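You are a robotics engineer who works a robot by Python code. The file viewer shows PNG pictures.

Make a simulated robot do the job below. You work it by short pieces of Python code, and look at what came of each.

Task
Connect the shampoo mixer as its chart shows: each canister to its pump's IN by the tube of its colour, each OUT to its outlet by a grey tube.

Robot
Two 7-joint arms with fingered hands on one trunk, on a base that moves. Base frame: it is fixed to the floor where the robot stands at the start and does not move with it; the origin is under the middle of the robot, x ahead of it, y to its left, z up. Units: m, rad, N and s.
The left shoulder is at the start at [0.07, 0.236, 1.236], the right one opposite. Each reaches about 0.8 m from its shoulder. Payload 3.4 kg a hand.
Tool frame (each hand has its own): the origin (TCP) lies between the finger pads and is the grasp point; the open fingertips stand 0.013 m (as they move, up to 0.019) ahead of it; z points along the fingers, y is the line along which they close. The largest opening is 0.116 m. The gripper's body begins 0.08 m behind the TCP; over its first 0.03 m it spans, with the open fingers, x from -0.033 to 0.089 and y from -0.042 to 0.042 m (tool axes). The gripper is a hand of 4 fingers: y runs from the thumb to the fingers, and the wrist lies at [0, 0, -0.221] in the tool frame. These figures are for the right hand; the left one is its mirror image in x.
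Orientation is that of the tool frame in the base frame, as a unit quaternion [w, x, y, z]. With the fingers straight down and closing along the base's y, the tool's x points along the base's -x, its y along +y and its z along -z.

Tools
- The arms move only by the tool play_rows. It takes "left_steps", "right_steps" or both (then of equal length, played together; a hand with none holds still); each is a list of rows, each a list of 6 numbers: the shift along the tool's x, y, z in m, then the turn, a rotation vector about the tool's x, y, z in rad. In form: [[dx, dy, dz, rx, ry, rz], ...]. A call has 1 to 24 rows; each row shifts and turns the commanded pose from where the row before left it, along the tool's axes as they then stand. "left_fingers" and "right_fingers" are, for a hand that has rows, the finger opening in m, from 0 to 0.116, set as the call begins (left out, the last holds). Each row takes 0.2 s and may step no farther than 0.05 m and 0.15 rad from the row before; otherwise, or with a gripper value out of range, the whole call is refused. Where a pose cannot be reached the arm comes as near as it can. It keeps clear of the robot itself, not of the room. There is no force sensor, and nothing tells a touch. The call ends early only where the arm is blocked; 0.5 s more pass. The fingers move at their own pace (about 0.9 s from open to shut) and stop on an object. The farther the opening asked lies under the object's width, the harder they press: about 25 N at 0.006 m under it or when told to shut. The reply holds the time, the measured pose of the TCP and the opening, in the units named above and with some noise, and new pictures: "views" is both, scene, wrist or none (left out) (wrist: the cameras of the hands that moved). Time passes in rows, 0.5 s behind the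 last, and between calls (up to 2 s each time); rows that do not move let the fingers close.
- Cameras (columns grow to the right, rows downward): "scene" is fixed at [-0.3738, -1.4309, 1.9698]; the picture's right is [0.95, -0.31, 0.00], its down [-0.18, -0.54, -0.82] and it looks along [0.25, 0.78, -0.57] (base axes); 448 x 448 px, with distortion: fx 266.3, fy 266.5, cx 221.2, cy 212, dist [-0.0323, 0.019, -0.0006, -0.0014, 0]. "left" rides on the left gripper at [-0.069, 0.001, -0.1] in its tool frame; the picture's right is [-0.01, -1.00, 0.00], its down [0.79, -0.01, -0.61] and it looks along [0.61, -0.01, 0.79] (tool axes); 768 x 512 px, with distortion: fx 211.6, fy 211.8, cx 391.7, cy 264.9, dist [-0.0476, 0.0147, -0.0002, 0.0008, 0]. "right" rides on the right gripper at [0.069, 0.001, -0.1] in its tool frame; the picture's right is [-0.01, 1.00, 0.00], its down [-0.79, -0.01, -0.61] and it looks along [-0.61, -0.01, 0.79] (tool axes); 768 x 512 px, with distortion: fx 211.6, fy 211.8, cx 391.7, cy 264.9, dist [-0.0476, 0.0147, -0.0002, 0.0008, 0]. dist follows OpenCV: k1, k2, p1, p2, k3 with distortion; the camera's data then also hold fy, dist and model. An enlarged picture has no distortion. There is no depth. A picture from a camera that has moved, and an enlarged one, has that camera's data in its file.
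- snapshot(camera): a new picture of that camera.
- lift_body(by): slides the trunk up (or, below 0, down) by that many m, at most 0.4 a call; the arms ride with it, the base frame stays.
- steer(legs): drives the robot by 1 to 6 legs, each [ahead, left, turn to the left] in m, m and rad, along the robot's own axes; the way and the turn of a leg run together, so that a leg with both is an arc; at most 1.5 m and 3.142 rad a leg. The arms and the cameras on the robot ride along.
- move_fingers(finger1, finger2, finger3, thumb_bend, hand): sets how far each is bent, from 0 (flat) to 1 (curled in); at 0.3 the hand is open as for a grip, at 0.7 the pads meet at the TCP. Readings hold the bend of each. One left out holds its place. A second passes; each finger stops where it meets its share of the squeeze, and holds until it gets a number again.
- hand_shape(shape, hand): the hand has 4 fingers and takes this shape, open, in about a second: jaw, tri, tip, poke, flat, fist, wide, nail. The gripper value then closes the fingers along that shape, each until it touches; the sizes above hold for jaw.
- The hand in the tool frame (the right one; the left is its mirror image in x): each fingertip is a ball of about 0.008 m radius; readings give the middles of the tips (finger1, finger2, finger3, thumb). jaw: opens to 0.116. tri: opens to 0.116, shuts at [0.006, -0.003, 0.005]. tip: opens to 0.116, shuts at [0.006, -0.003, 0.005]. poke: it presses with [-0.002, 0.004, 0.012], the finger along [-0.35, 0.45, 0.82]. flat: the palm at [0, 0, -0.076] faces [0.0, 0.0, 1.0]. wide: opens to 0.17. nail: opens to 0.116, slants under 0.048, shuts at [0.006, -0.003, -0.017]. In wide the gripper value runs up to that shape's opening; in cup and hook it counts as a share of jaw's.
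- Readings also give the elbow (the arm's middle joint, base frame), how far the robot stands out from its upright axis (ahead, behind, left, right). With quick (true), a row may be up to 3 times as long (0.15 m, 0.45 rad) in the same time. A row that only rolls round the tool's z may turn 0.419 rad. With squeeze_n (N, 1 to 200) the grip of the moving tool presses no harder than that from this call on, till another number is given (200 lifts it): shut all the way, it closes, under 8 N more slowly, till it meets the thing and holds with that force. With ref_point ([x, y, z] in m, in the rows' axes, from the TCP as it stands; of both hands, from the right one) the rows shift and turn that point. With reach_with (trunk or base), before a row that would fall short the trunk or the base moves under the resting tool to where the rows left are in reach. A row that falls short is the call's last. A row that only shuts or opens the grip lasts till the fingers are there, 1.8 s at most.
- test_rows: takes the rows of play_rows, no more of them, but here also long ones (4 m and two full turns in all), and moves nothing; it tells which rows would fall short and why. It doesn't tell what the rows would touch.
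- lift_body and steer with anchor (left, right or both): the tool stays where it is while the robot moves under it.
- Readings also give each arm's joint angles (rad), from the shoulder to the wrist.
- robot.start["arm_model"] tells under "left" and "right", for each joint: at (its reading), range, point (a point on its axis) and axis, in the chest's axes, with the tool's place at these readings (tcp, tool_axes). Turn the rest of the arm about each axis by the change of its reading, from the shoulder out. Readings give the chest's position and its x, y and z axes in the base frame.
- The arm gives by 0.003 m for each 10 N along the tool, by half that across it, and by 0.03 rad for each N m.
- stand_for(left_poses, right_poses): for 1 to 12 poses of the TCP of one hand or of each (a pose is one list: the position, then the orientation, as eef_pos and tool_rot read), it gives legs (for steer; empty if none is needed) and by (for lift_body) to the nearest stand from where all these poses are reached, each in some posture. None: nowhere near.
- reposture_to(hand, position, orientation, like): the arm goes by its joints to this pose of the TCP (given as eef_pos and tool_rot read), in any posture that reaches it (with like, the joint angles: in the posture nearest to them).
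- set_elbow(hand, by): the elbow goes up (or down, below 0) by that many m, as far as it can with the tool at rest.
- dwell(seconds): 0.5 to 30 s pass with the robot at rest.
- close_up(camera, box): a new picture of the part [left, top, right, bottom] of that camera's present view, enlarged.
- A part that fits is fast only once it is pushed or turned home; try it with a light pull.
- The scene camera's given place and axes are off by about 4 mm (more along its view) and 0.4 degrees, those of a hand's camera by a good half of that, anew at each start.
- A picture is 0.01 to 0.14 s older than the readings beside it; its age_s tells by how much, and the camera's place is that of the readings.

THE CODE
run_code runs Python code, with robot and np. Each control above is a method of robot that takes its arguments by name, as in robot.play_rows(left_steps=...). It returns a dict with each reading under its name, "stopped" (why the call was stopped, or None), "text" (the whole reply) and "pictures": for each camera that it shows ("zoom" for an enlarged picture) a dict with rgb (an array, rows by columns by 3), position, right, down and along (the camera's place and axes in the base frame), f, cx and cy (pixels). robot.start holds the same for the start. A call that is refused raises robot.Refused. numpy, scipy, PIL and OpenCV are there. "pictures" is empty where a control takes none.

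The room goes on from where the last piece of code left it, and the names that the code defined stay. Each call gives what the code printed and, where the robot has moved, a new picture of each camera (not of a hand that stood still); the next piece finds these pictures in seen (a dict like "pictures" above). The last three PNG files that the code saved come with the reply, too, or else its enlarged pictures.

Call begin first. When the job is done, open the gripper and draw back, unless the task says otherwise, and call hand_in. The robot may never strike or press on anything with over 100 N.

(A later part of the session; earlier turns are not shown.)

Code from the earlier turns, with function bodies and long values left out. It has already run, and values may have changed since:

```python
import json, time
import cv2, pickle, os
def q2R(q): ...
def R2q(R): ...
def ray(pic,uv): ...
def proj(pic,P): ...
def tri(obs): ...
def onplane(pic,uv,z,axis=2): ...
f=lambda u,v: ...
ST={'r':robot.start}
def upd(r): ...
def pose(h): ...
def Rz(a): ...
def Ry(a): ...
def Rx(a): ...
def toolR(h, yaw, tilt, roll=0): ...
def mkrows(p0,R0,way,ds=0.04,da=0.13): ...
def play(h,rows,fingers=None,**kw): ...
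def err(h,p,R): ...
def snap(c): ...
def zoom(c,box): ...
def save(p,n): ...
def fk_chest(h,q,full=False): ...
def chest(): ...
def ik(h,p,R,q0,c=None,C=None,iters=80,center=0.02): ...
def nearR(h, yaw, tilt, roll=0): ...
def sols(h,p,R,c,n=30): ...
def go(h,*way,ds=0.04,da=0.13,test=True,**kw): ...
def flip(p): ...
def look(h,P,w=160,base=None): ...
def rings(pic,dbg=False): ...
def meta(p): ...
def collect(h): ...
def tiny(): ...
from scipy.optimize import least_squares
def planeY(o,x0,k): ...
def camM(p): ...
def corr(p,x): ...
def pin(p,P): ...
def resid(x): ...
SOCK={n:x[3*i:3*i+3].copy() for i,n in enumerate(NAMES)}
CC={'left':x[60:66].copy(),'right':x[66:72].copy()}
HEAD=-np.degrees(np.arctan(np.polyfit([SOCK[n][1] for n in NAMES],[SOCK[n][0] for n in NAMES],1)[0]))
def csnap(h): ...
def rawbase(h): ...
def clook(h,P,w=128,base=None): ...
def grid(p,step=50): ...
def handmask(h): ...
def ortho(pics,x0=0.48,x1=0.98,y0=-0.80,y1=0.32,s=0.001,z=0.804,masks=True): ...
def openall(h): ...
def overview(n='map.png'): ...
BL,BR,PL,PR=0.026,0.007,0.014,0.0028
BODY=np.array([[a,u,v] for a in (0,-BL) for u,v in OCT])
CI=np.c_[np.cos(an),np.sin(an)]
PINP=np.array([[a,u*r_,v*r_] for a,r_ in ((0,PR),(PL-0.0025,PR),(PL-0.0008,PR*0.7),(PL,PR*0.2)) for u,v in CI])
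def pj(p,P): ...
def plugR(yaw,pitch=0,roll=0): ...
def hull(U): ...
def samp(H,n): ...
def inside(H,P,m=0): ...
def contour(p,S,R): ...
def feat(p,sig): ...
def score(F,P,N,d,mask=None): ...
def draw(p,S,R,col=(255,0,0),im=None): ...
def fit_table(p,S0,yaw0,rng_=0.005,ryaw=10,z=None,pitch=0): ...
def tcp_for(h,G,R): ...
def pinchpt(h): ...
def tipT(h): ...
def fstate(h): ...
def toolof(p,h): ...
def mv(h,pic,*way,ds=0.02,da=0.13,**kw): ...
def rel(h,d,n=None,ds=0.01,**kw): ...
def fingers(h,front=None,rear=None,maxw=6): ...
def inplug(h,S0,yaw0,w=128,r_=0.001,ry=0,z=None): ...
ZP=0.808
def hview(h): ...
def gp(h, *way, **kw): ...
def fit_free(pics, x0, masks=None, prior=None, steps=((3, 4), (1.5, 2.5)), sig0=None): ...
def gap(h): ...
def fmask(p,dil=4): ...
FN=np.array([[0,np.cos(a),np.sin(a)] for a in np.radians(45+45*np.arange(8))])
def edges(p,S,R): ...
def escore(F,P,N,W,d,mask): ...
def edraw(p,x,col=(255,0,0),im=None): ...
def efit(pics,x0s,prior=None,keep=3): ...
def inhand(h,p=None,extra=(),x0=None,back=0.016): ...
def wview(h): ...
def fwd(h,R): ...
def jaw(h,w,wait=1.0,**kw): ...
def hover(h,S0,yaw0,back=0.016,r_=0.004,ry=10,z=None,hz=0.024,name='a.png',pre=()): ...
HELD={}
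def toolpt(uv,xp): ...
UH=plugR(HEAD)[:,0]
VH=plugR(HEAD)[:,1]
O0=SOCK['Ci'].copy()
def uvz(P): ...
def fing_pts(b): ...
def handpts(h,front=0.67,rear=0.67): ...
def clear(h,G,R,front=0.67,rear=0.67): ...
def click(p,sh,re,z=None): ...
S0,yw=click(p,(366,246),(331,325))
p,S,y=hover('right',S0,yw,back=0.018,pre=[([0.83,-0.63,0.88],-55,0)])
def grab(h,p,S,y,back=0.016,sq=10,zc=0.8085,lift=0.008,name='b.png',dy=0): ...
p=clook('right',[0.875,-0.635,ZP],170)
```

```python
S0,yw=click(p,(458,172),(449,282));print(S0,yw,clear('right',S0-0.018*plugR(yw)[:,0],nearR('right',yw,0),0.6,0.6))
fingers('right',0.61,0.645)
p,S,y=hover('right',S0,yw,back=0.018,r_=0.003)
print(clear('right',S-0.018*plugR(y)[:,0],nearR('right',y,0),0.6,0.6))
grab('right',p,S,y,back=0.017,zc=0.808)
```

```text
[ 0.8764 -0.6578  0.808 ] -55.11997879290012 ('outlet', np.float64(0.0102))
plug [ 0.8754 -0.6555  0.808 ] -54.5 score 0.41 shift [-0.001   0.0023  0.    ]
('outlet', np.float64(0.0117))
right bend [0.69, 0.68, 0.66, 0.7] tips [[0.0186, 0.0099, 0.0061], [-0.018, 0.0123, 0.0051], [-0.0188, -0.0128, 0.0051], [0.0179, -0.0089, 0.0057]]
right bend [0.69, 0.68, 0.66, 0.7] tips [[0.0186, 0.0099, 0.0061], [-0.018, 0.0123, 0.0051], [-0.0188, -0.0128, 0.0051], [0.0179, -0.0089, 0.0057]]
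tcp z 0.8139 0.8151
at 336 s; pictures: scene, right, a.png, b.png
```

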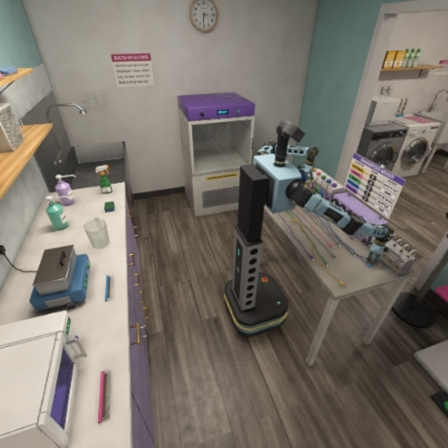

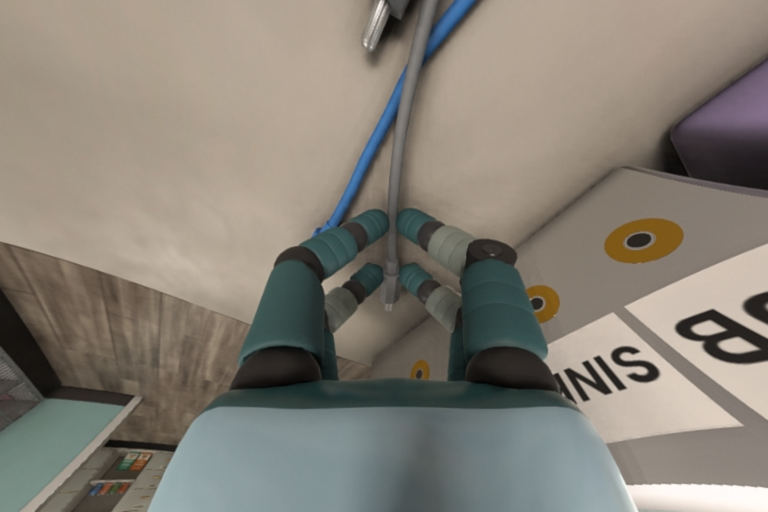

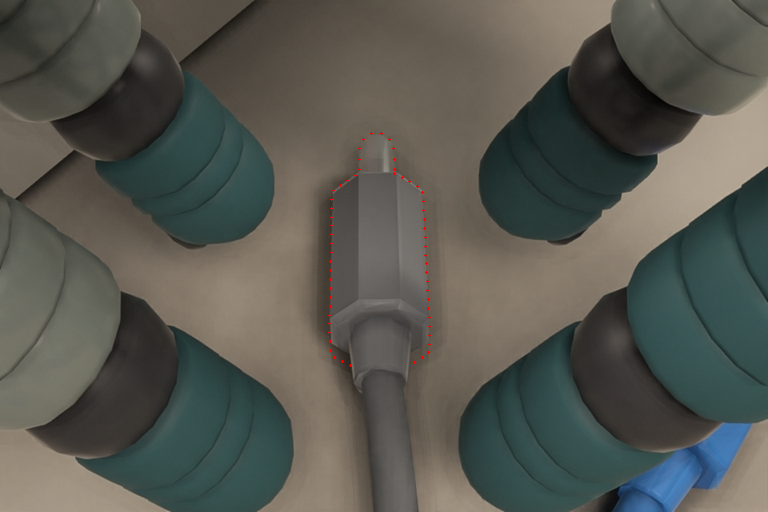

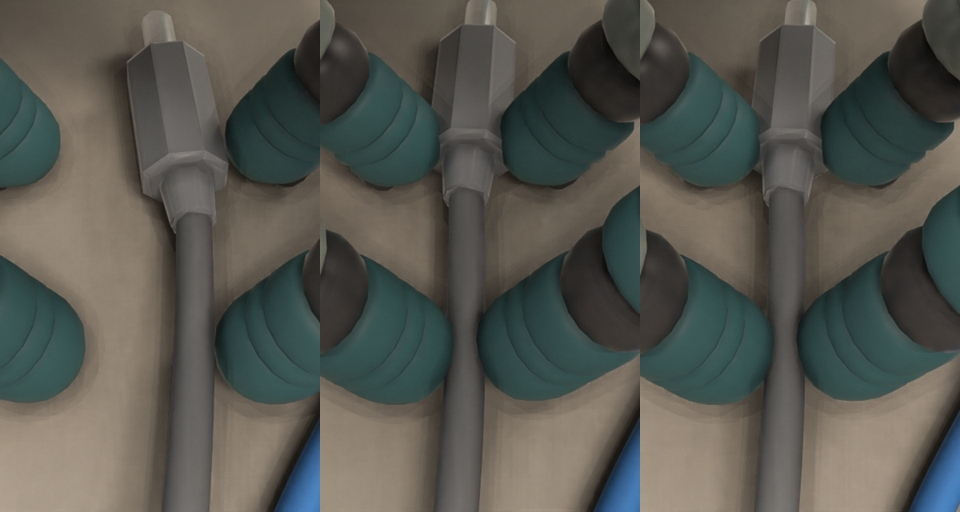

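```python
def fmask(p,dil=8):
    hsv=cv2.cvtColor(cv2.GaussianBlur(p['rgb'],(0,0),1.5),cv2.COLOR_RGB2HSV)
    m=((hsv[...,0]>=76)&(hsv[...,0]<=99)&(hsv[...,1]>50)).astype(np.uint8)
    m=cv2.morphologyEx(m,cv2.MORPH_OPEN,np.ones((5,5),np.uint8))
    m=cv2.dilate(m,cv2.getStructuringElement(cv2.MORPH_ELLIPSE,(2*dil+1,2*dil+1)));return cv2.GaussianBlur((1-m).astype(np.float32),(0,0),1.0)
def inhand(h,p=None,x0=None,back=0.018,pitch0=0,quiet=False,ups=(0.0015,)):
    p=p or hview(h);pt,Rt=toolof(p,h);t=np.array(ST['r'][h+'_fingertips']);Gt=(t[1]+t[2])/2;Gt[0]=tipT(h)[0];Gt[2]=0.0045;G=pt+Rt@Gt
    fw=fwd(h,Rt);yaw=np.degrees(np.arctan2(fw[1],fw[0]));hp=np.degrees(np.arcsin(fw[2]))
    def prior(x):
        d=plugR(*x[3:5]).T@(G-x[:3]);return 0.003*((d[2]-0.001)/0.002)**2+0.0005*(d[1]/0.002)**2+0.002*((x[4]-hp-pitch0)/10)**2
    x0s=[] if x0 is None else [x0]
    if x0 is None:
        for dy in (-10,-5,0,5,10):
            for pi in (-12,-6,0,6):
                for bk in back+np.array([-4,-2.5,-1,0.5,2,3.5,5])*1e-3:
                    for dl in (-0.0015,0,0.0015):
                        for ro in (-15,0,15):
                            R=plugR(yaw+dy,hp+pitch0+pi);x0s.append(np.r_[G+R@[bk,dl,-0.0015],yaw+dy,hp+pitch0+pi,ro])
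    x,s=efit([p],x0s,prior);R=plugR(*x[3:5]);d=R.T@(G-x[:3])
    if not quiet: print('plug yaw %.1f (hand %.1f) pitch %.1f (hand %.1f) roll %.0f | pinch back %.1f side %.1f up %.1f mm | tip'%(x[3],yaw,x[4],hp,x[5],-d[0]*1e3,d[1]*1e3,d[2]*1e3),x[:3]+PL*R[:,0],'score %.3f'%s)
    HELD[h]=dict(S=Rt.T@(x[:3]-pt),R=Rt.T@plugR(*x[3:]),back=-d[0])
    return x,p
gp('right',([0.86,-0.645,0.83],-40,0),([0.868,-0.6395,0.847],HEAD,4),ds=0.006,da=0.06);upd(robot.dwell(seconds=0.5));fstate('right')
t0=time.time();x,p=inhand('right',back=0.020);print(time.time()-t0);save(edraw(p,x),'a.png')
go('left',([0.76,-0.3,0.98],nearR('left',-50,15)),([0.79,-0.44,0.89],nearR('left',-75,25)))
pl=clook('left',pinchpt('right'),128);save(edraw(pl,x),'b.png')
```

```text
right bend [0.69, 0.68, 0.66, 0.7] tips [[0.0186, 0.0099, 0.0061], [-0.0196, 0.0104, 0.0047], [-0.0188, -0.0128, 0.0051], [0.0179, -0.0089, 0.0057]]
plug yaw -5.3 (hand -1.3) pitch 5.1 (hand 4.0) roll -1 | pinch back 23.2 side -1.9 up 3.7 mm | tip [ 0.9046 -0.6416  0.8478] score 0.358
10.68767261505127
go err (array([ 0.0035, -0.0004, -0.0028]), array([ 0.2939, -0.1108,  0.1038]))
at 347 s; pictures: scene, right, left, a.png, b.png
```

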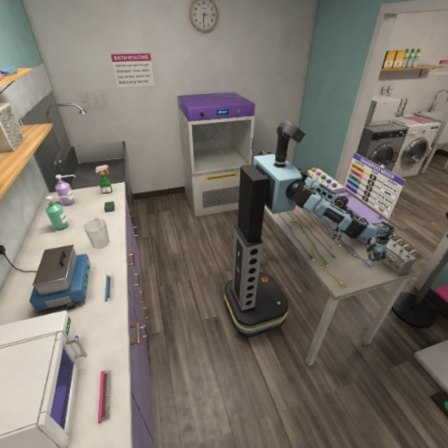

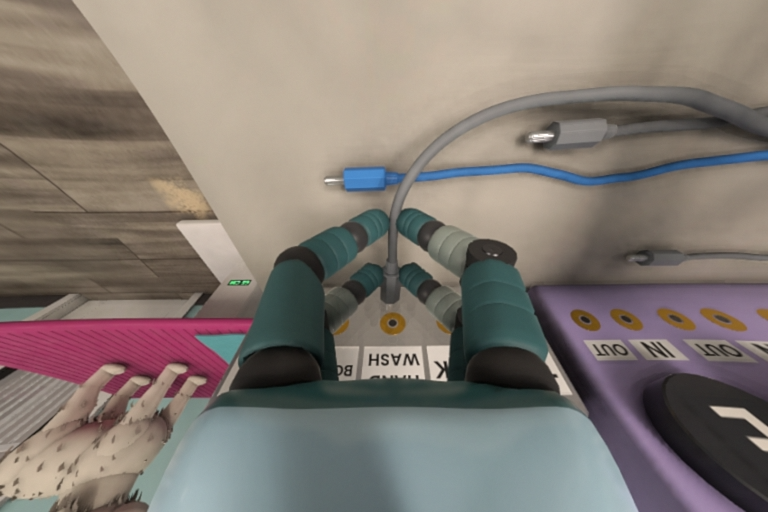

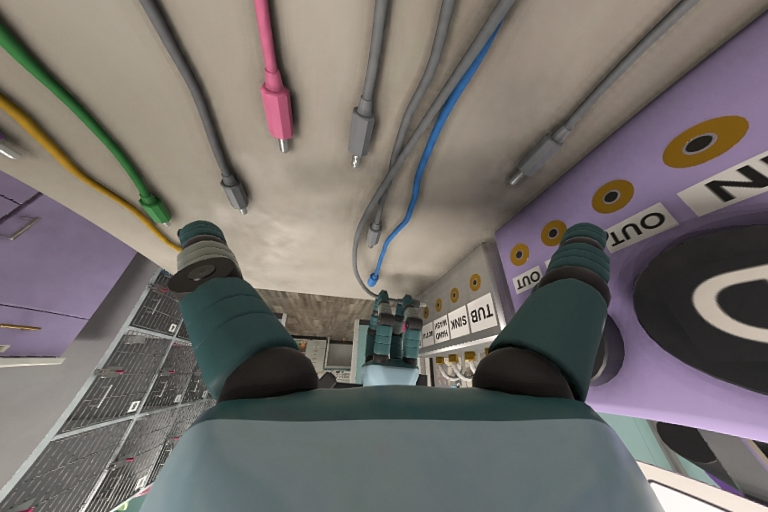

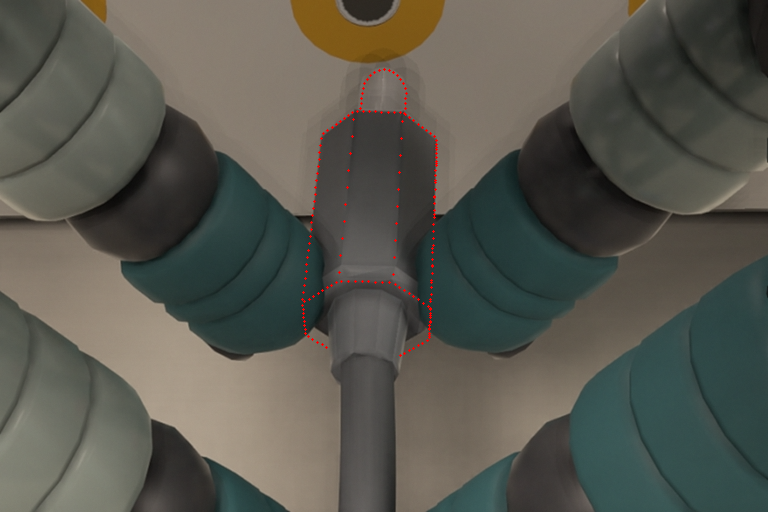

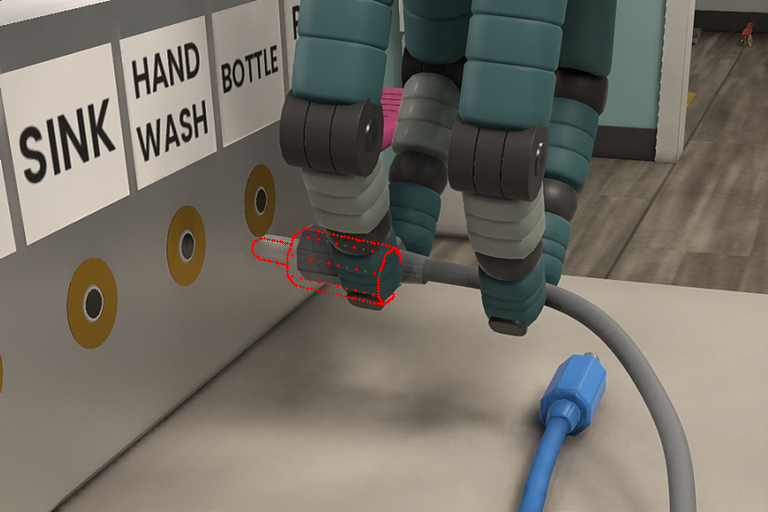

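```python
RELP=np.array([[a,u*r_,v*r_] for a,r_ in ((-BL,0.0042),(-BL-0.008,0.0033)) for u,v in CI])
_edges0=edges
def edges(p,S,R):
    P,N,W=_edges0(p,S,R)
    U=pj(p,S+RELP@R.T);Hr=hull(U);Pr,Nr=samp(Hr,36)
    c1=U[12:].mean(0);c0=U[:12].mean(0);a=(c1-c0)/np.linalg.norm(c1-c0)
    k=(np.abs(Nr@a)<0.5)&(((Pr-c0)@a)>0)
    cam=R.T@(p['position']-S)
    if cam[0]>-BL: k&=~inside(hull(pj(p,S+BODY@R.T)),Pr)
    P=np.r_[P,Pr[k]];N=np.r_[N,Nr[k]];W=np.r_[W,np.ones(k.sum())]
    if cam[0]<-BL-0.02:
        Pe,Ne=samp(hull(U[12:]),20);k=(Ne@a)<-0.5
        P=np.r_[P,Pe[k]];N=np.r_[N,Ne[k]];W=np.r_[W,np.ones(k.sum())]
    return P,N,W
def goldpts(pic):
    im=cv2.GaussianBlur(pic['rgb'],(0,0),1.0).astype(np.float32);R_,G_,B_=im[...,0],im[...,1],im[...,2]
    m=(((R_-B_)/(R_+B_+10)>0.38)&(G_/(R_+1)>0.55)&(G_/(R_+1)<0.85)&(R_>35)).astype(np.uint8)
    cs,_=cv2.findContours(m,cv2.RETR_LIST,cv2.CHAIN_APPROX_NONE)
    pts=np.vstack([c_[:,0,:] for c_ in cs if len(c_)>20]+[np.zeros((0,2))]).astype(float)
    return pts[(pts.min(1)>1)&(pts[:,0]<766)&(pts[:,1]<510)]
def onface(pic,uv,u=0):
    v=np.atleast_2d(ray(pic,uv));t=(u-(pic['position']-O0)@UH)/(v@UH);return pic['position']+v*t[:,None]
RR=0.0104
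def ringfit(pic,n,free=False):
    pts=goldpts(pic)
    if len(pts)<20: return None
    Q=uvz(onface(pic,pts))[:,1:];c0=uvz(SOCK[n])[0,1:];Q=Q[np.abs(np.linalg.norm(Q-c0,axis=1)-RR)<0.005]
    if len(Q)<30: return None
    g=np.arange(-0.004,0.0041,0.0002);C=np.array([[a,b] for a in g for b in g])+c0
    D=np.abs(np.linalg.norm(Q[None]-C[:,None],axis=2)-RR);c_=C[np.argmax(np.exp(-(D/0.0003)**2).sum(1))]
    k=np.abs(np.linalg.norm(Q-c_,axis=1)-RR)<0.0005
    o=least_squares(lambda x:np.linalg.norm(Q[k]-x[:2],axis=1)-(x[2] if free else RR),np.r_[c_,RR],loss='soft_l1',f_scale=0.0002,x_scale=1e-3)
    ang=np.degrees(np.arctan2(*(Q[k]-o.x[:2]).T));cov=len(set((ang//15).astype(int)))*15
    return o.x[:2]-c0,cov,o.x[2]
def anchor(pic,ns,quiet=False):
    ds=[];ws=[]
    for n in ns:
        f=ringfit(pic,n)
        if f is not None and f[1]>=105: ds.append(f[0]);ws.append(f[1]**2*(3 if n==ns[0] else 1))
    q=dict(pic)
    if not ds: print('no ring');q['shift']=np.zeros(3);return q
    d=np.average(ds,axis=0,weights=ws);D=-(d[0]*VH+np.array([0,0,d[1]]))
    v=SOCK[ns[0]]-pic['position'];v/=np.linalg.norm(v);D=D-v*(D@v)
    q['position']=pic['position']+D;q['shift']=D
    if not quiet: print('anchor',np.round(D*1e3,1),len(ds))
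    return q
BOXH=[388.76-64,284-42.7,388.76+64,284+42.7+0.3]
BOXS=[388.76-75,290-50,388.76+75,290+50]
def sview(h): return flip(corr(zoom(h,BOXS),CC[h]))
p=sview('right');print(ringfit(p,'hand',True),ringfit(pl,'hand',True),ringfit(pl,'sink',True))
pa=anchor(p,['hand']);pla=anchor(pl,['hand','sink'])
x0=x.copy();x0s=[]
for dp in (-12,-8,-4,0):
    for dz in (-0.001,0,0.001,0.002):
        y_=x.copy();y_[4]+=dp;y_[:3]=x[:3]+PL*(plugR(*x[3:5])[:,0]-plugR(*y_[3:5])[:,0])+[0,0,dz]+pa['shift'];x0s.append(y_)
x2,s=efit([pa,pla],x0s);print(x2,s,x2[:3]+PL*plugR(*x2[3:5])[:,0])
x1,s=efit([pa],x0s);print(x1,s,x1[:3]+PL*plugR(*x1[3:5])[:,0])
save(np.hstack([edraw(pa,x2)[:,184:584],edraw(pla,x2)[:,100:600],edraw(pa,x1)[:,184:584]]),'a.png')
```

```text
(array([0.0012, 0.0007]), 360, np.float64(0.010682957982042817)) (array([-0.0012,  0.0003]), 360, np.float64(0.010431195581234126)) (array([-0.0011,  0.0001]), 360, np.float64(0.010550196691633507))
anchor [-0.5 -1.2 -0.7] 1
anchor [ 0.4  0.4 -0.5] 2
[ 0.8891 -0.6416  0.8468 -4.8196  4.6154 -1.2382] 0.3452729639835955 [ 0.903  -0.6428  0.8479]
[ 0.892  -0.6418  0.8445 -4.994   6.4717 -0.9291] 0.37368635026177016 [ 0.9059 -0.643   0.8461]
at 347 s; pictures: a.png
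```

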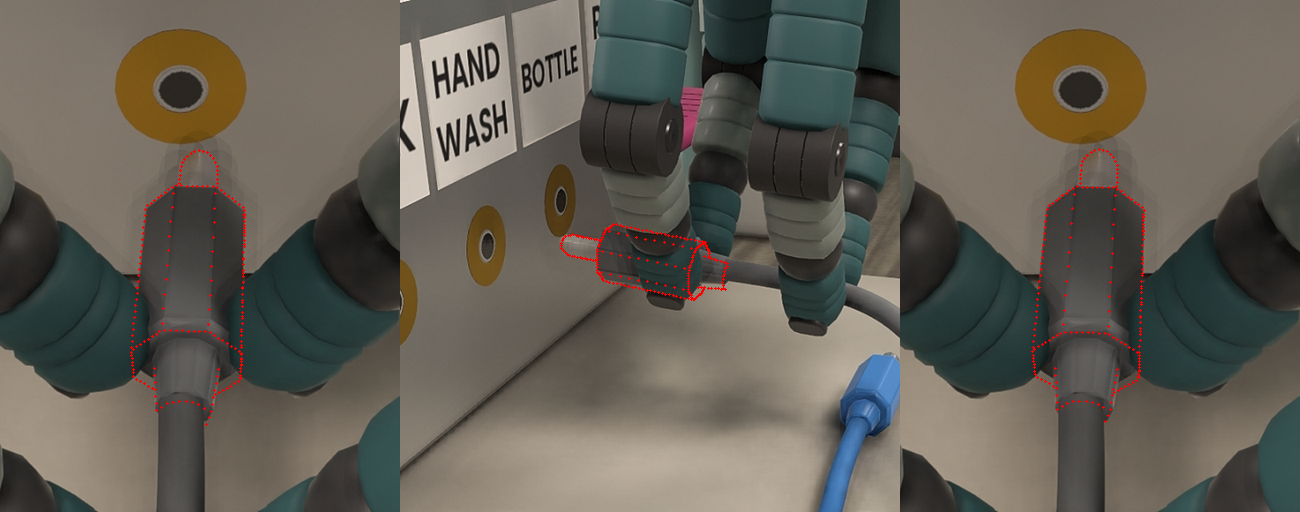

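```python
def tipof(x): return x[:3]+PL*plugR(*x[3:5])[:,0]
def report(x,n):
    d=uvz(tipof(x))[0]-uvz(SOCK[n])[0];print('tip depth %.1f left %.1f up %.1f mm; yaw err %.1f pitch %.1f roll %.0f'%(d[0]*1e3,d[1]*1e3,d[2]*1e3,x[3]-HEAD,x[4],x[5]))
def align(h,pa,x,n,depth,pitch=0,yaw=None,ds=0.004):
    yaw=HEAD if yaw is None else yaw
    pt,Rt=toolof(pa,h);D=plugR(yaw,pitch)@plugR(x[3],x[4]).T
    R1=D@Rt;tip=SOCK[n]+depth*UH;p1=tip+D@(pt-tipof(x))
    print('clear',clear(h,p1+R1@tipT(h),R1))
    play(h,mkrows(pt,Rt,[(p1,R1)],ds,0.05));upd(robot.dwell(seconds=0.5))
    return np.r_[tip-PL*plugR(yaw,pitch)[:,0],yaw,pitch,x[5]]
OTHER={'left':'right','right':'left'}
def measure(h,n,x,side=True,name='a.png',spread=True):
    pa=anchor(sview(h),[n],True);pics=[pa]
    if side: pics.append(anchor(clook(OTHER[h],SOCK[n]-0.02*UH,128),[n],True))
    x0s=[x]
    if spread:
        for dp in (-4,0,4):
            for dy in (-3,0,3):
                for dv in (-0.0015,0,0.0015):
                    for dz in (-0.0015,0,0.0015): x0s.append(x+np.r_[dv*VH+[0,0,dz],dy,dp,0])
    x,s=efit(pics,x0s,keep=2);report(x,n)
    if name:
        ims=[edraw(pa,x)[:,204:564],pa['rgb'][:,204:564]]
        if side: ims+=[edraw(pics[1],x)[:,200:560],pics[1]['rgb'][:,200:560]]
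        save(np.hstack([i[:420] if k<2 else i[46:466] for k,i in enumerate(ims)]),name)
    return x,pa
x2[4]=3.3
x=align('right',pa,x2,'hand',-0.004);fstate('right')
x,pa=measure('right','hand',x)
```

```text
clear ('outlet', np.float64(0.0259))
right bend [0.69, 0.68, 0.66, 0.7] tips [[0.0186, 0.0099, 0.0061], [-0.0196, 0.0104, 0.0047], [-0.0188, -0.0128, 0.0051], [0.0179, -0.0089, 0.0057]]
tip depth -3.8 left 1.1 up -0.5 mm; yaw err 0.6 pitch -0.5 roll -1
at 349 s; pictures: scene, right, a.png
```

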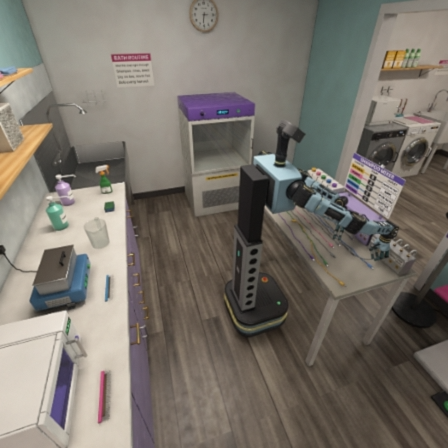

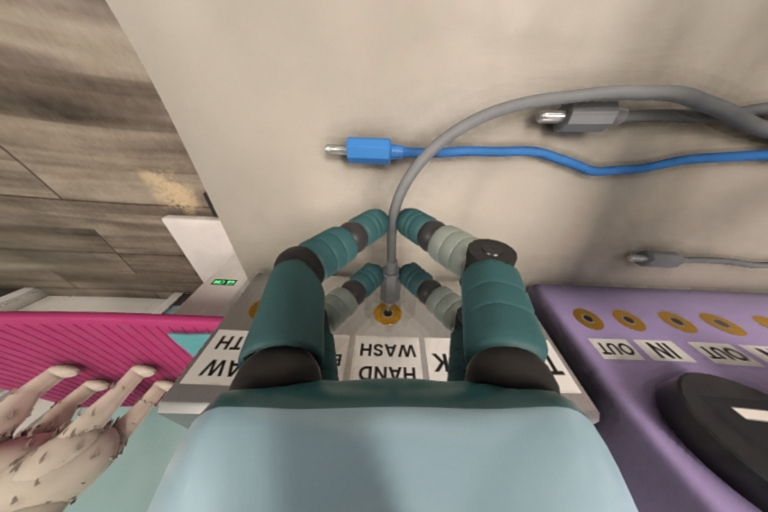

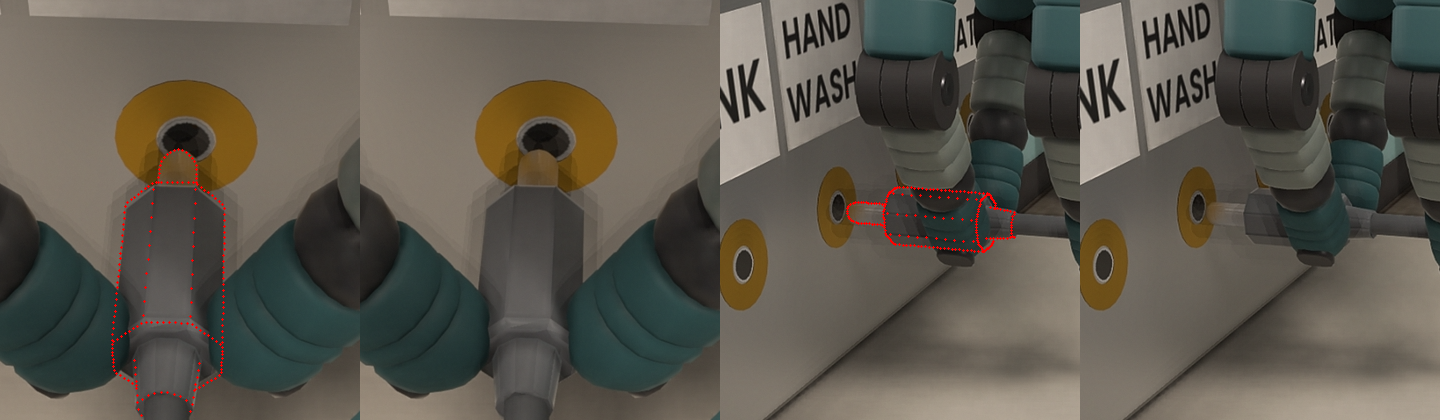

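```python
def shift(h,x,du=0,dv=0,dz=0,ds=0.002):
    d=du*UH+dv*VH+np.array([0,0,dz]);rel(h,d,ds=ds);upd(robot.dwell(seconds=0.5));return x+np.r_[d,0,0,0]
x=shift('right',x,0.002,-0.0011,0.0005)
x,pa=measure('right','hand',x,spread=False,name='a.png')
x=shift('right',x,0.008);fstate('right')
x,pa=measure('right','hand',x,name='b.png')
```

```text
tip depth -1.4 left 0.2 up 0.3 mm; yaw err 0.6 pitch -1.1 roll -1
right bend [0.69, 0.68, 0.66, 0.7] tips [[0.0186, 0.0099, 0.0061], [-0.0196, 0.0104, 0.0047], [-0.0188, -0.0128, 0.0051], [0.0179, -0.0089, 0.0057]]
tip depth 4.9 left 0.3 up 0.2 mm; yaw err -0.4 pitch -2.4 roll -1
at 353 s; pictures: scene, right, a.png, b.png
```

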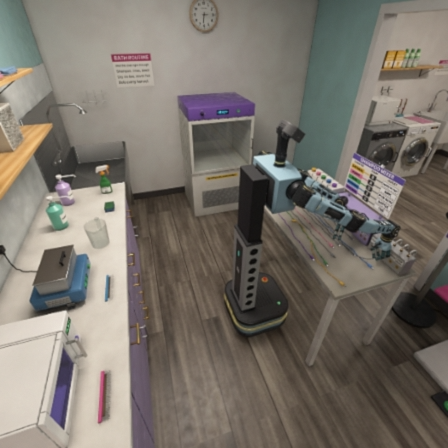

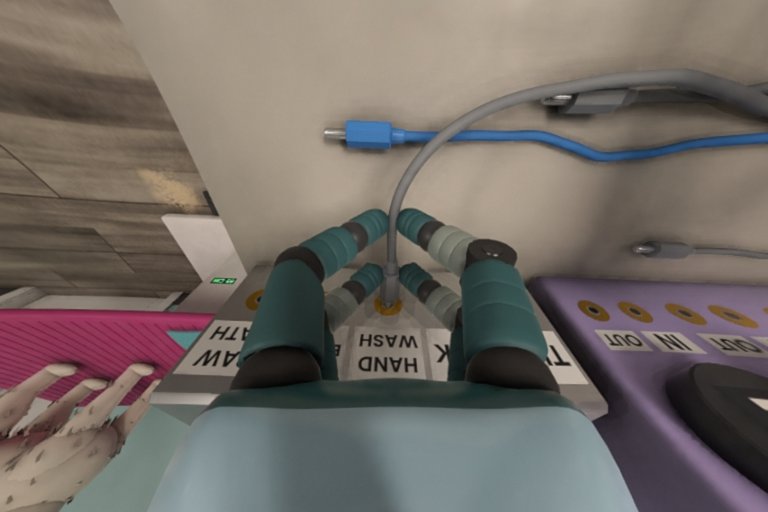

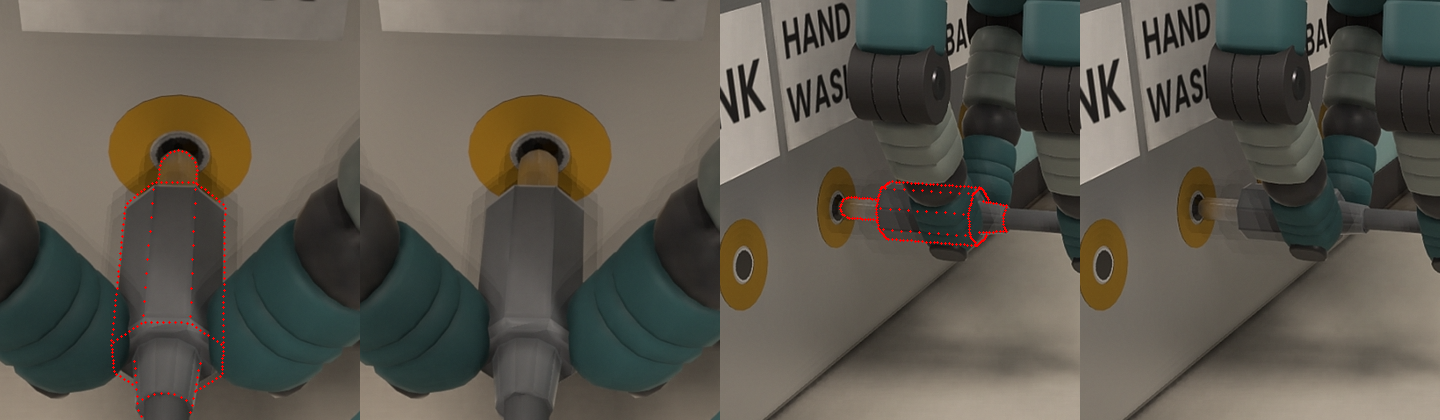

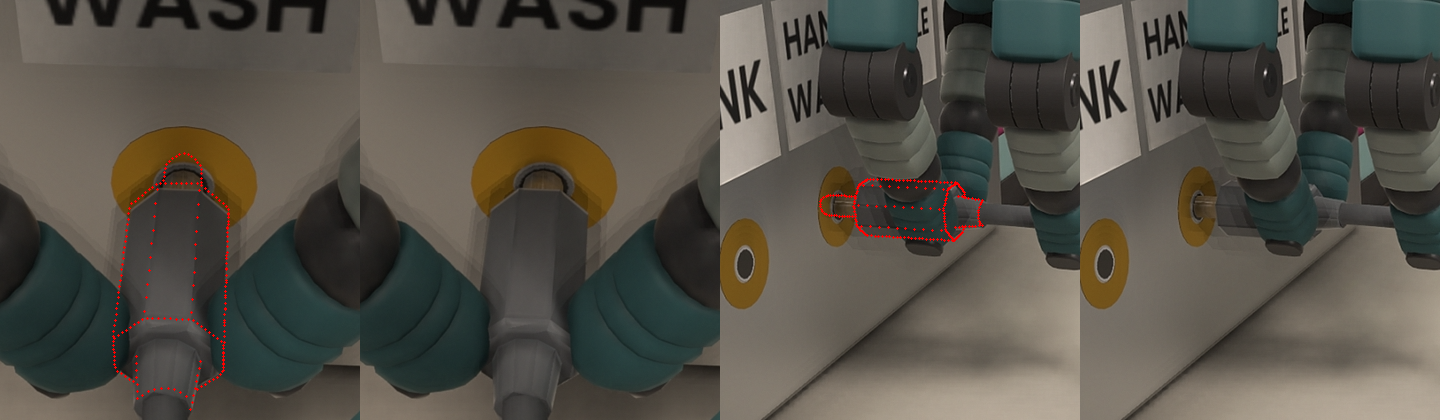

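```python
_PINP=PINP.copy()
def edges(p,S,R):
    V=S+BODY@R.T;U=pj(p,V);cam=R.T@(p['position']-S)
    vis=(FN@cam-BR)>0;vf=cam[0]>0;vr=cam[0]<-BL
    Hb=hull(U);Ur=pj(p,S+RELP@R.T);Hr=hull(Ur)
    Ps=[];Ns=[];Ws=[]
    def seg(a,b,n,w):
        t=(np.arange(n)+.5)/n;e=b-a;L=np.hypot(*e)+1e-9
        Ps.append(a+t[:,None]*e);Ns.append(np.tile([e[1]/L,-e[0]/L],(n,1)));Ws.append(np.full(n,w))
    for k in range(8):
        a,b=vis[k-1],vis[k]
        if a!=b: seg(U[k],U[8+k],24,1.0)
        elif a: seg(U[k],U[8+k],10,0.8)
        k2=(k+1)%8
        if vis[k] or vf: seg(U[k],U[k2],8,1.4)
        if vis[k] or vr: seg(U[8+k],U[8+k2],8,1.0)
    P=np.vstack(Ps);N=np.vstack(Ns);W=np.concatenate(Ws)
    if vr: k=~inside(Hr,P);P,N,W=P[k],N[k],W[k]
    if USEPIN[0]:
        Hp=hull(pj(p,S+PINP@R.T))
        if vf: k=~inside(Hp,P);P,N,W=P[k],N[k],W[k]
        Pp,Np_=samp(Hp,50);kp=np.ones(50,bool) if vf else ~inside(Hb,Pp)
        P,N,W=np.r_[P,Pp[kp]],np.r_[N,Np_[kp]],np.r_[W,np.ones(kp.sum())]
    Pr,Nr=samp(Hr,36);c1=Ur[12:].mean(0);c0=Ur[:12].mean(0);a=(c1-c0)/np.linalg.norm(c1-c0)
    k=(np.abs(Nr@a)<0.5)&(((Pr-c0)@a)>0)
    if not vr: k&=~inside(Hb,Pr)
    P=np.r_[P,Pr[k]];N=np.r_[N,Nr[k]];W=np.r_[W,np.ones(k.sum())]
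    if cam[0]<-BL-0.02:
        Pe,Ne=samp(hull(Ur[12:]),20);k=(Ne@a)<-0.5
        P=np.r_[P,Pe[k]];N=np.r_[N,Ne[k]];W=np.r_[W,np.ones(k.sum())]
    return P,N,W
USEPIN=[True]
def measure(h,n,x,side=True,name='a.png',spread=True,ns=None):
    USEPIN[0]=(uvz(tipof(x))[0,0]<-0.0005)
    pa=anchor(sview(h),[n],True);pics=[pa]
    if side: pics.append(anchor(clook(OTHER[h],SOCK[n]-0.02*UH,128),[n]+list(ns or []),True))
    x0s=[x]
    if spread:
        for dp in (-4,0,4):
            for dy in (-3,0,3):
                for dv in (-0.0015,0,0.0015):
                    for dz in (-0.0015,0,0.0015):
                        for du in ((0,) if USEPIN[0] else (0,-0.002)): x0s.append(x+np.r_[du*UH+dv*VH+[0,0,dz],dy,dp,0])
    x,s=efit(pics,x0s,keep=2);report(x,n)
    ims=[edraw(pa,x)[:420,244:524]]
    if side: ims+=[pics[1]['rgb'][96:416,220:520]];ims[-1]=np.vstack([ims[-1],edraw(pics[1],x)[206:306,220:520]])
    LAST['im']=np.hstack(ims);LAST['pics']=pics;USEPIN[0]=True
    if name: save(LAST['im'],name)
    return x,pa
LAST={}
ims=[]
for du in (0.004,0.004,0.003):
    x=shift('right',x,du);fstate('right');x,pa=measure('right','hand',x,name=None);ims.append(LAST['im']);print('tool u',uvz(toolof(pa,'right')[0])[0])
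save(np.hstack(ims),'a.png')
```

```text
right bend [0.69, 0.68, 0.66, 0.7] tips [[0.0186, 0.0099, 0.0061], [-0.0196, 0.0104, 0.0047], [-0.0188, -0.0128, 0.0051], [0.0179, -0.0089, 0.0057]]
tip depth 8.4 left 0.3 up 0.1 mm; yaw err 0.7 pitch -2.1 roll -2
tool u [-0.0467 -0.3589  0.8525]
right bend [0.69, 0.68, 0.66, 0.7] tips [[0.0186, 0.0099, 0.0061], [-0.0196, 0.0104, 0.0047], [-0.0188, -0.0128, 0.0051], [0.0179, -0.0089, 0.0057]]
tip depth 10.0 left 0.1 up 0.0 mm; yaw err 0.5 pitch -2.1 roll -3
tool u [-0.0435 -0.359   0.8514]
right bend [0.69, 0.68, 0.67, 0.7] tips [[0.0186, 0.0099, 0.0061], [-0.0184, 0.0122, 0.0046], [-0.0188, -0.0128, 0.0051], [0.0179, -0.0089, 0.0057]]
tip depth 14.1 left -0.2 up -0.4 mm; yaw err -0.3 pitch -2.6 roll -1
tool u [-0.0412 -0.3592  0.8531]
at 357 s; pictures: scene, right, a.png
```

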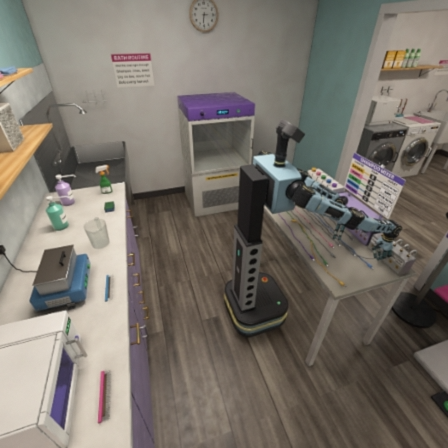

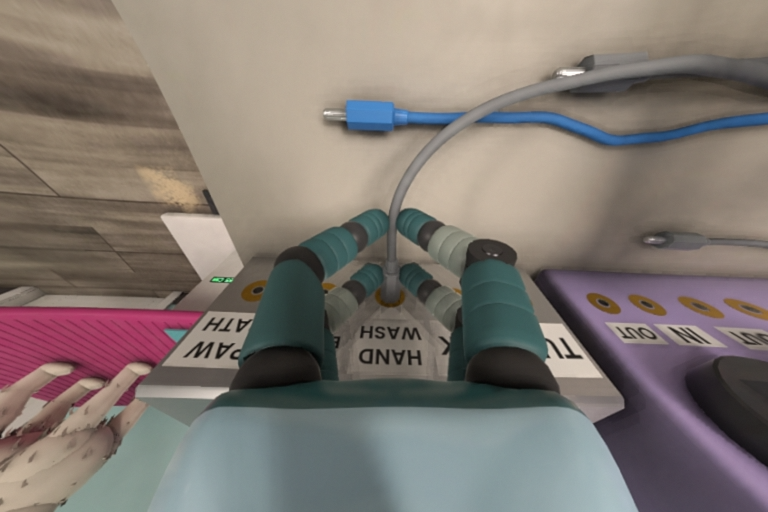

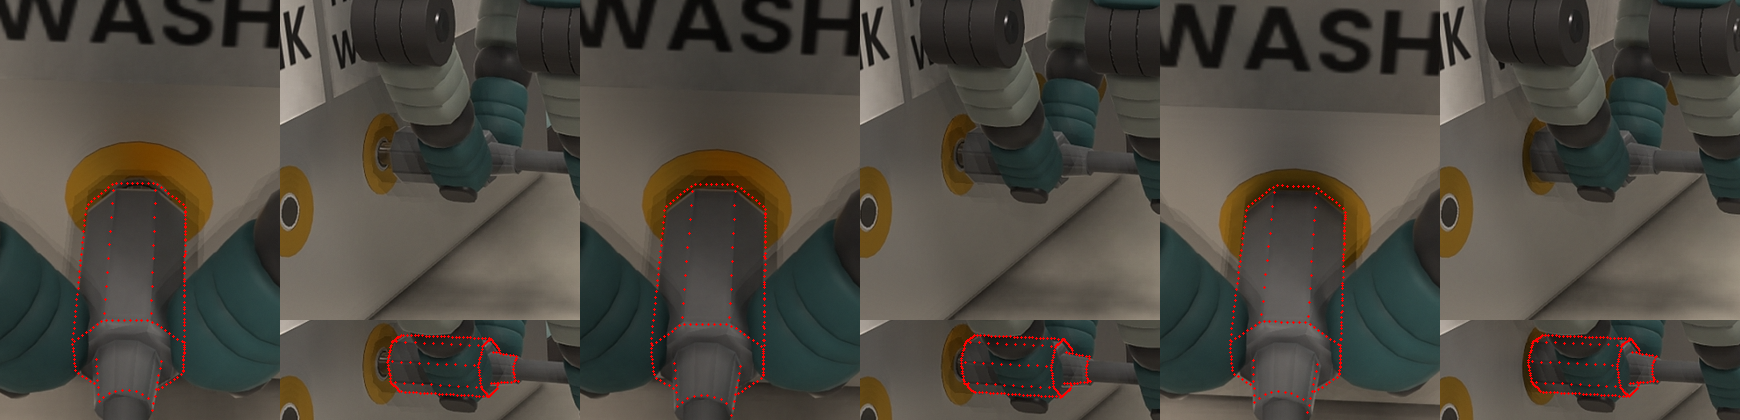

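```python
ims=[]
for du in (0.001,-0.0045,-0.002):
    shift('right',x,du);x,pa=measure('right','hand',x,name=None);ims.append(LAST['im']);print('tool u',uvz(toolof(pa,'right')[0])[0])
save(np.hstack(ims),'a.png');fstate('right')
```

```text
tip depth 14.3 left 0.1 up -0.2 mm; yaw err 0.7 pitch -2.0 roll -3
tool u [-0.0412 -0.3593  0.8531]
tip depth 13.8 left -0.4 up -0.2 mm; yaw err -0.8 pitch -2.2 roll -1
tool u [-0.0412 -0.3589  0.8522]
tip depth 14.8 left 0.4 up 2.7 mm; yaw err 0.9 pitch 1.7 roll -2
tool u [-0.0414 -0.3589  0.8527]
right bend [0.69, 0.68, 0.66, 0.7] tips [[0.0186, 0.0099, 0.0061], [-0.0192, 0.0117, 0.0049], [-0.0188, -0.0128, 0.0051], [0.0179, -0.0089, 0.0057]]
at 361 s; pictures: scene, a.png
```

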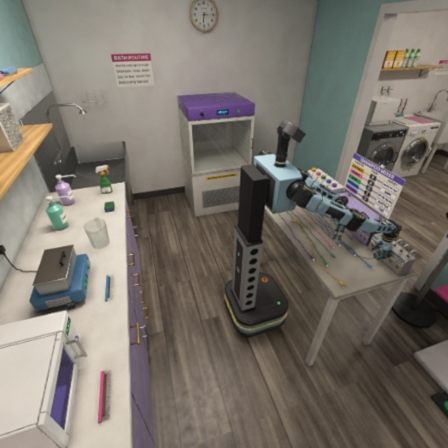

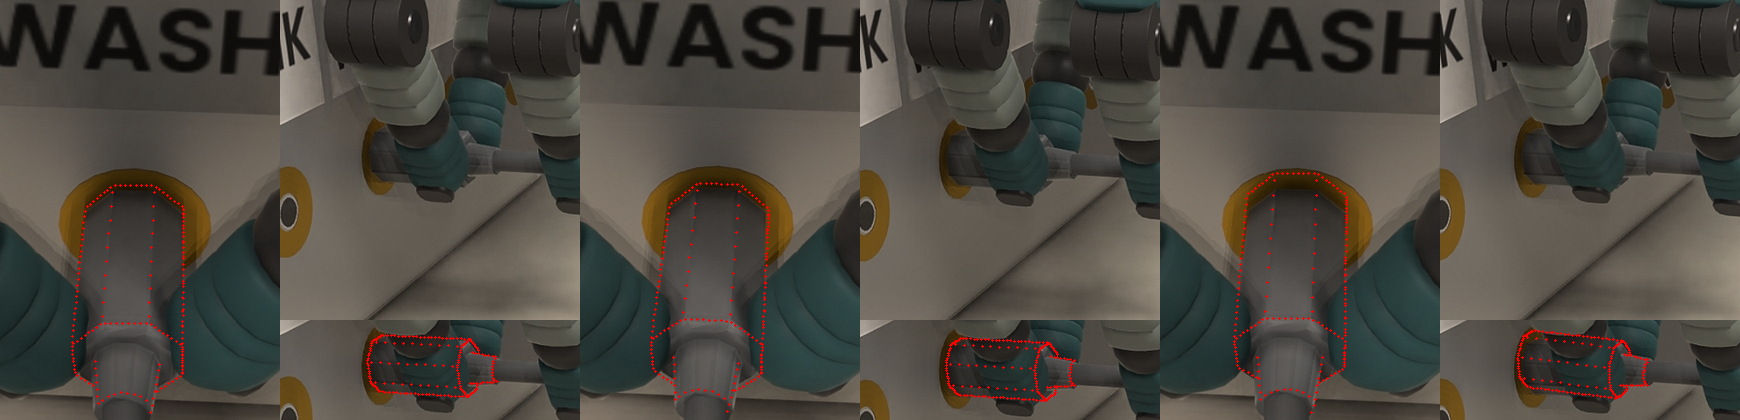

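```python
def release(h,front=0.61,rear=0.5,up=0.06):
    fingers(h,front,rear)
    rel(h,-0.004*UH+[0,0,0.012],ds=0.004);rel(h,-0.03*UH+[0,0,up],ds=0.015)
shift('right',x,0.002)
release('right')
pl=clook('left',SOCK['hand']-0.03*UH,128);save(pl,'a.png')
def park(h):
    s=1 if h=='left' else -1
    p_,R_=pose(h);tp=np.array([0.73,-0.25+0.25*s,1.05])
    way=[(tp,nearR(h,0,-5))]
    if p_[2]<0.92: way=[(np.array([min(p_[0],0.80),p_[1],0.94]),R_)]+way
    go(h,*way)
park('left');park('right');fingers('right',0,0)
ps=overview()
```

```text
go err (array([-0.0003, -0.0034,  0.0015]), array([-0.0995, -0.1852,  0.3485]))
at 380 s; pictures: scene, right, left, a.png, map.png
```

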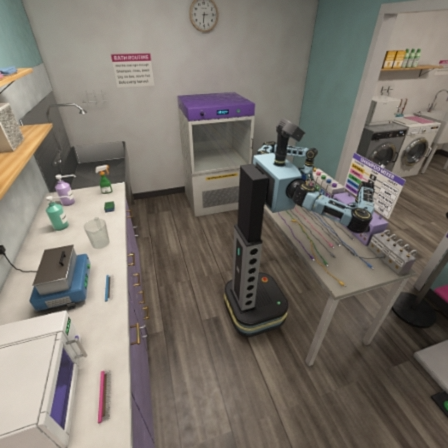

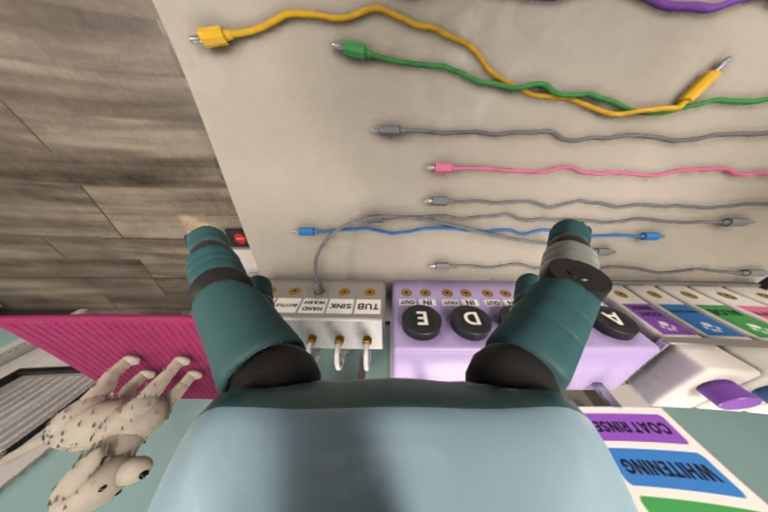

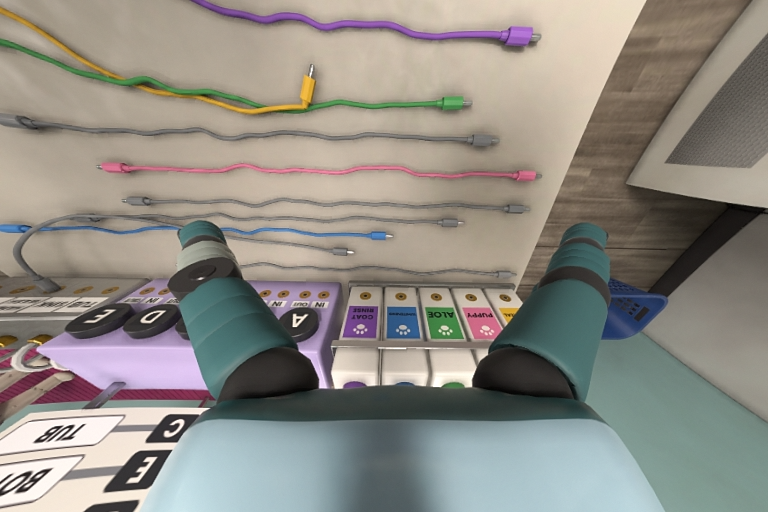

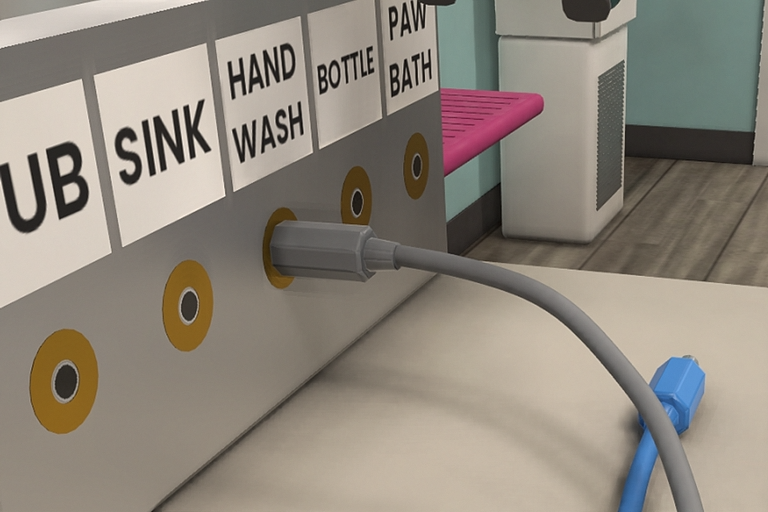

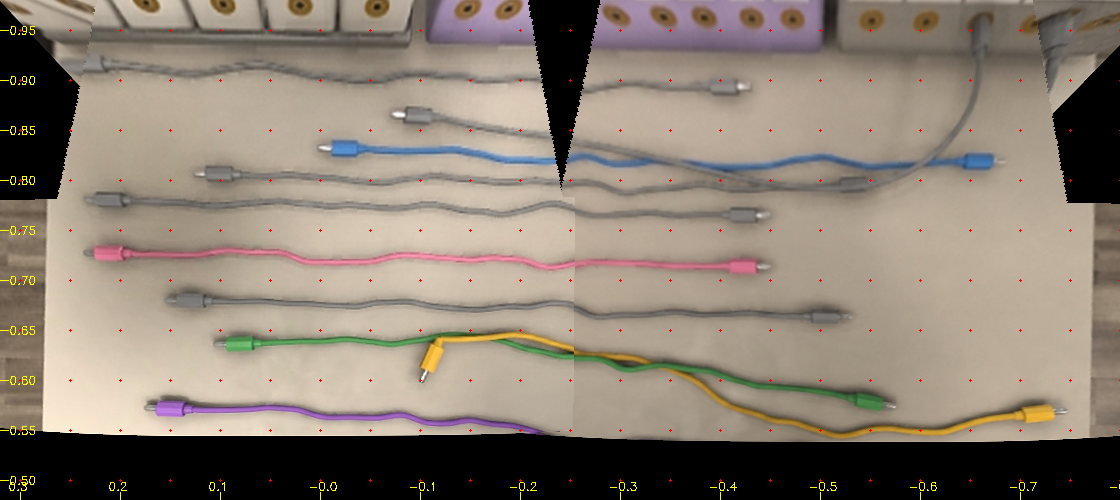

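```python
def W(u,y,z):
    # point at distance u from the face line (negative = in front) at base y
    P=O0+VH*((y-O0[1]-u*UH[1])/VH[1])+u*UH;P[2]=z;return P
fingers('right',0.685,0.0)
gp('right',(W(-0.06,-0.41,0.90),HEAD,18),(W(-0.045,-0.41,0.85),HEAD,18),ds=0.03);upd(robot.dwell(seconds=0.5))
p=clook('right',[0.893,-0.405,ZP],150);S,y,s=fit_table(p,[0.893,-0.416],-91,0.004,5);print(S,y,s,uvz(S))
save(draw(p,S,plugR(y)),'a.png')
for u in (-0.018,-0.02): print(clear('right',W(u,-0.40,0.811),nearR('right',HEAD,18),0.685,0),clear('right',W(u,-0.40,0.83),nearR('right',HEAD,18),0.685,0))
```

```text
[ 0.8927 -0.4175  0.808 ] -92.07145866666434 0.5231500864028931 [[-0.0363 -0.135   0.808 ]]
('mixer', np.float64(0.0098)) ('pump', np.float64(0.0098))
('mixer', np.float64(0.0118)) ('pump', np.float64(0.0117))
at 387 s; pictures: scene, right, a.png
```

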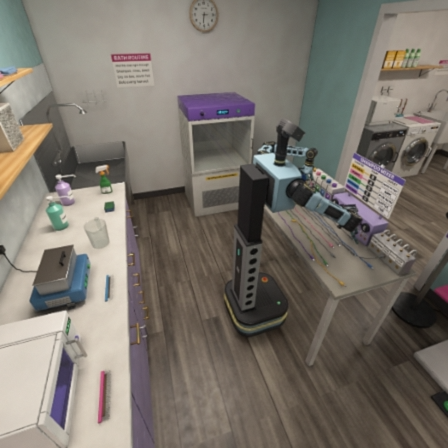

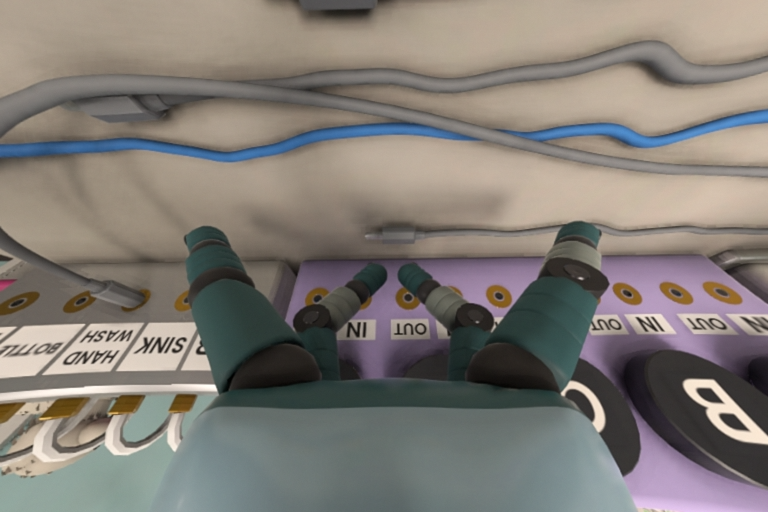

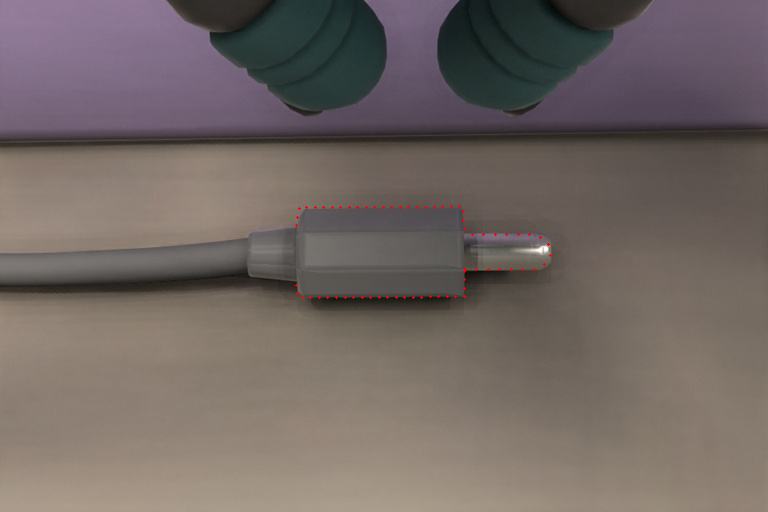

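```python
R=nearR('right',HEAD,18);yc=-0.4035
mv('right',p,(tcp_for('right',W(-0.0185,yc,0.835),R),R),(tcp_for('right',W(-0.0185,yc,0.8125),R),R),ds=0.006);upd(robot.dwell(seconds=0.5))
b1=wview('right');print(toolof(b1,'right')[0]+toolof(b1,'right')[1]@tipT('right'))
rel('right',-0.04*UH,ds=0.004);upd(robot.dwell(seconds=0.5));b2=wview('right')
rel('right',0.004*UH+[0,0,0.004]);rel('right',[0,0,0.04],ds=0.01)
gp('right',([0.82,-0.40,0.90],HEAD,5),ds=0.02)
save(np.hstack([b1['rgb'][:300,100:668],b2['rgb'][:300,100:668]]),'a.png')
save(ortho([csnap('right')],x0=0.72,x1=0.95,y0=-0.6,y1=-0.2,s=0.0005,masks=False),'b.png')
```

```text
[ 0.9119 -0.4023  0.8121]
at 397 s; pictures: scene, right, a.png, b.png
```

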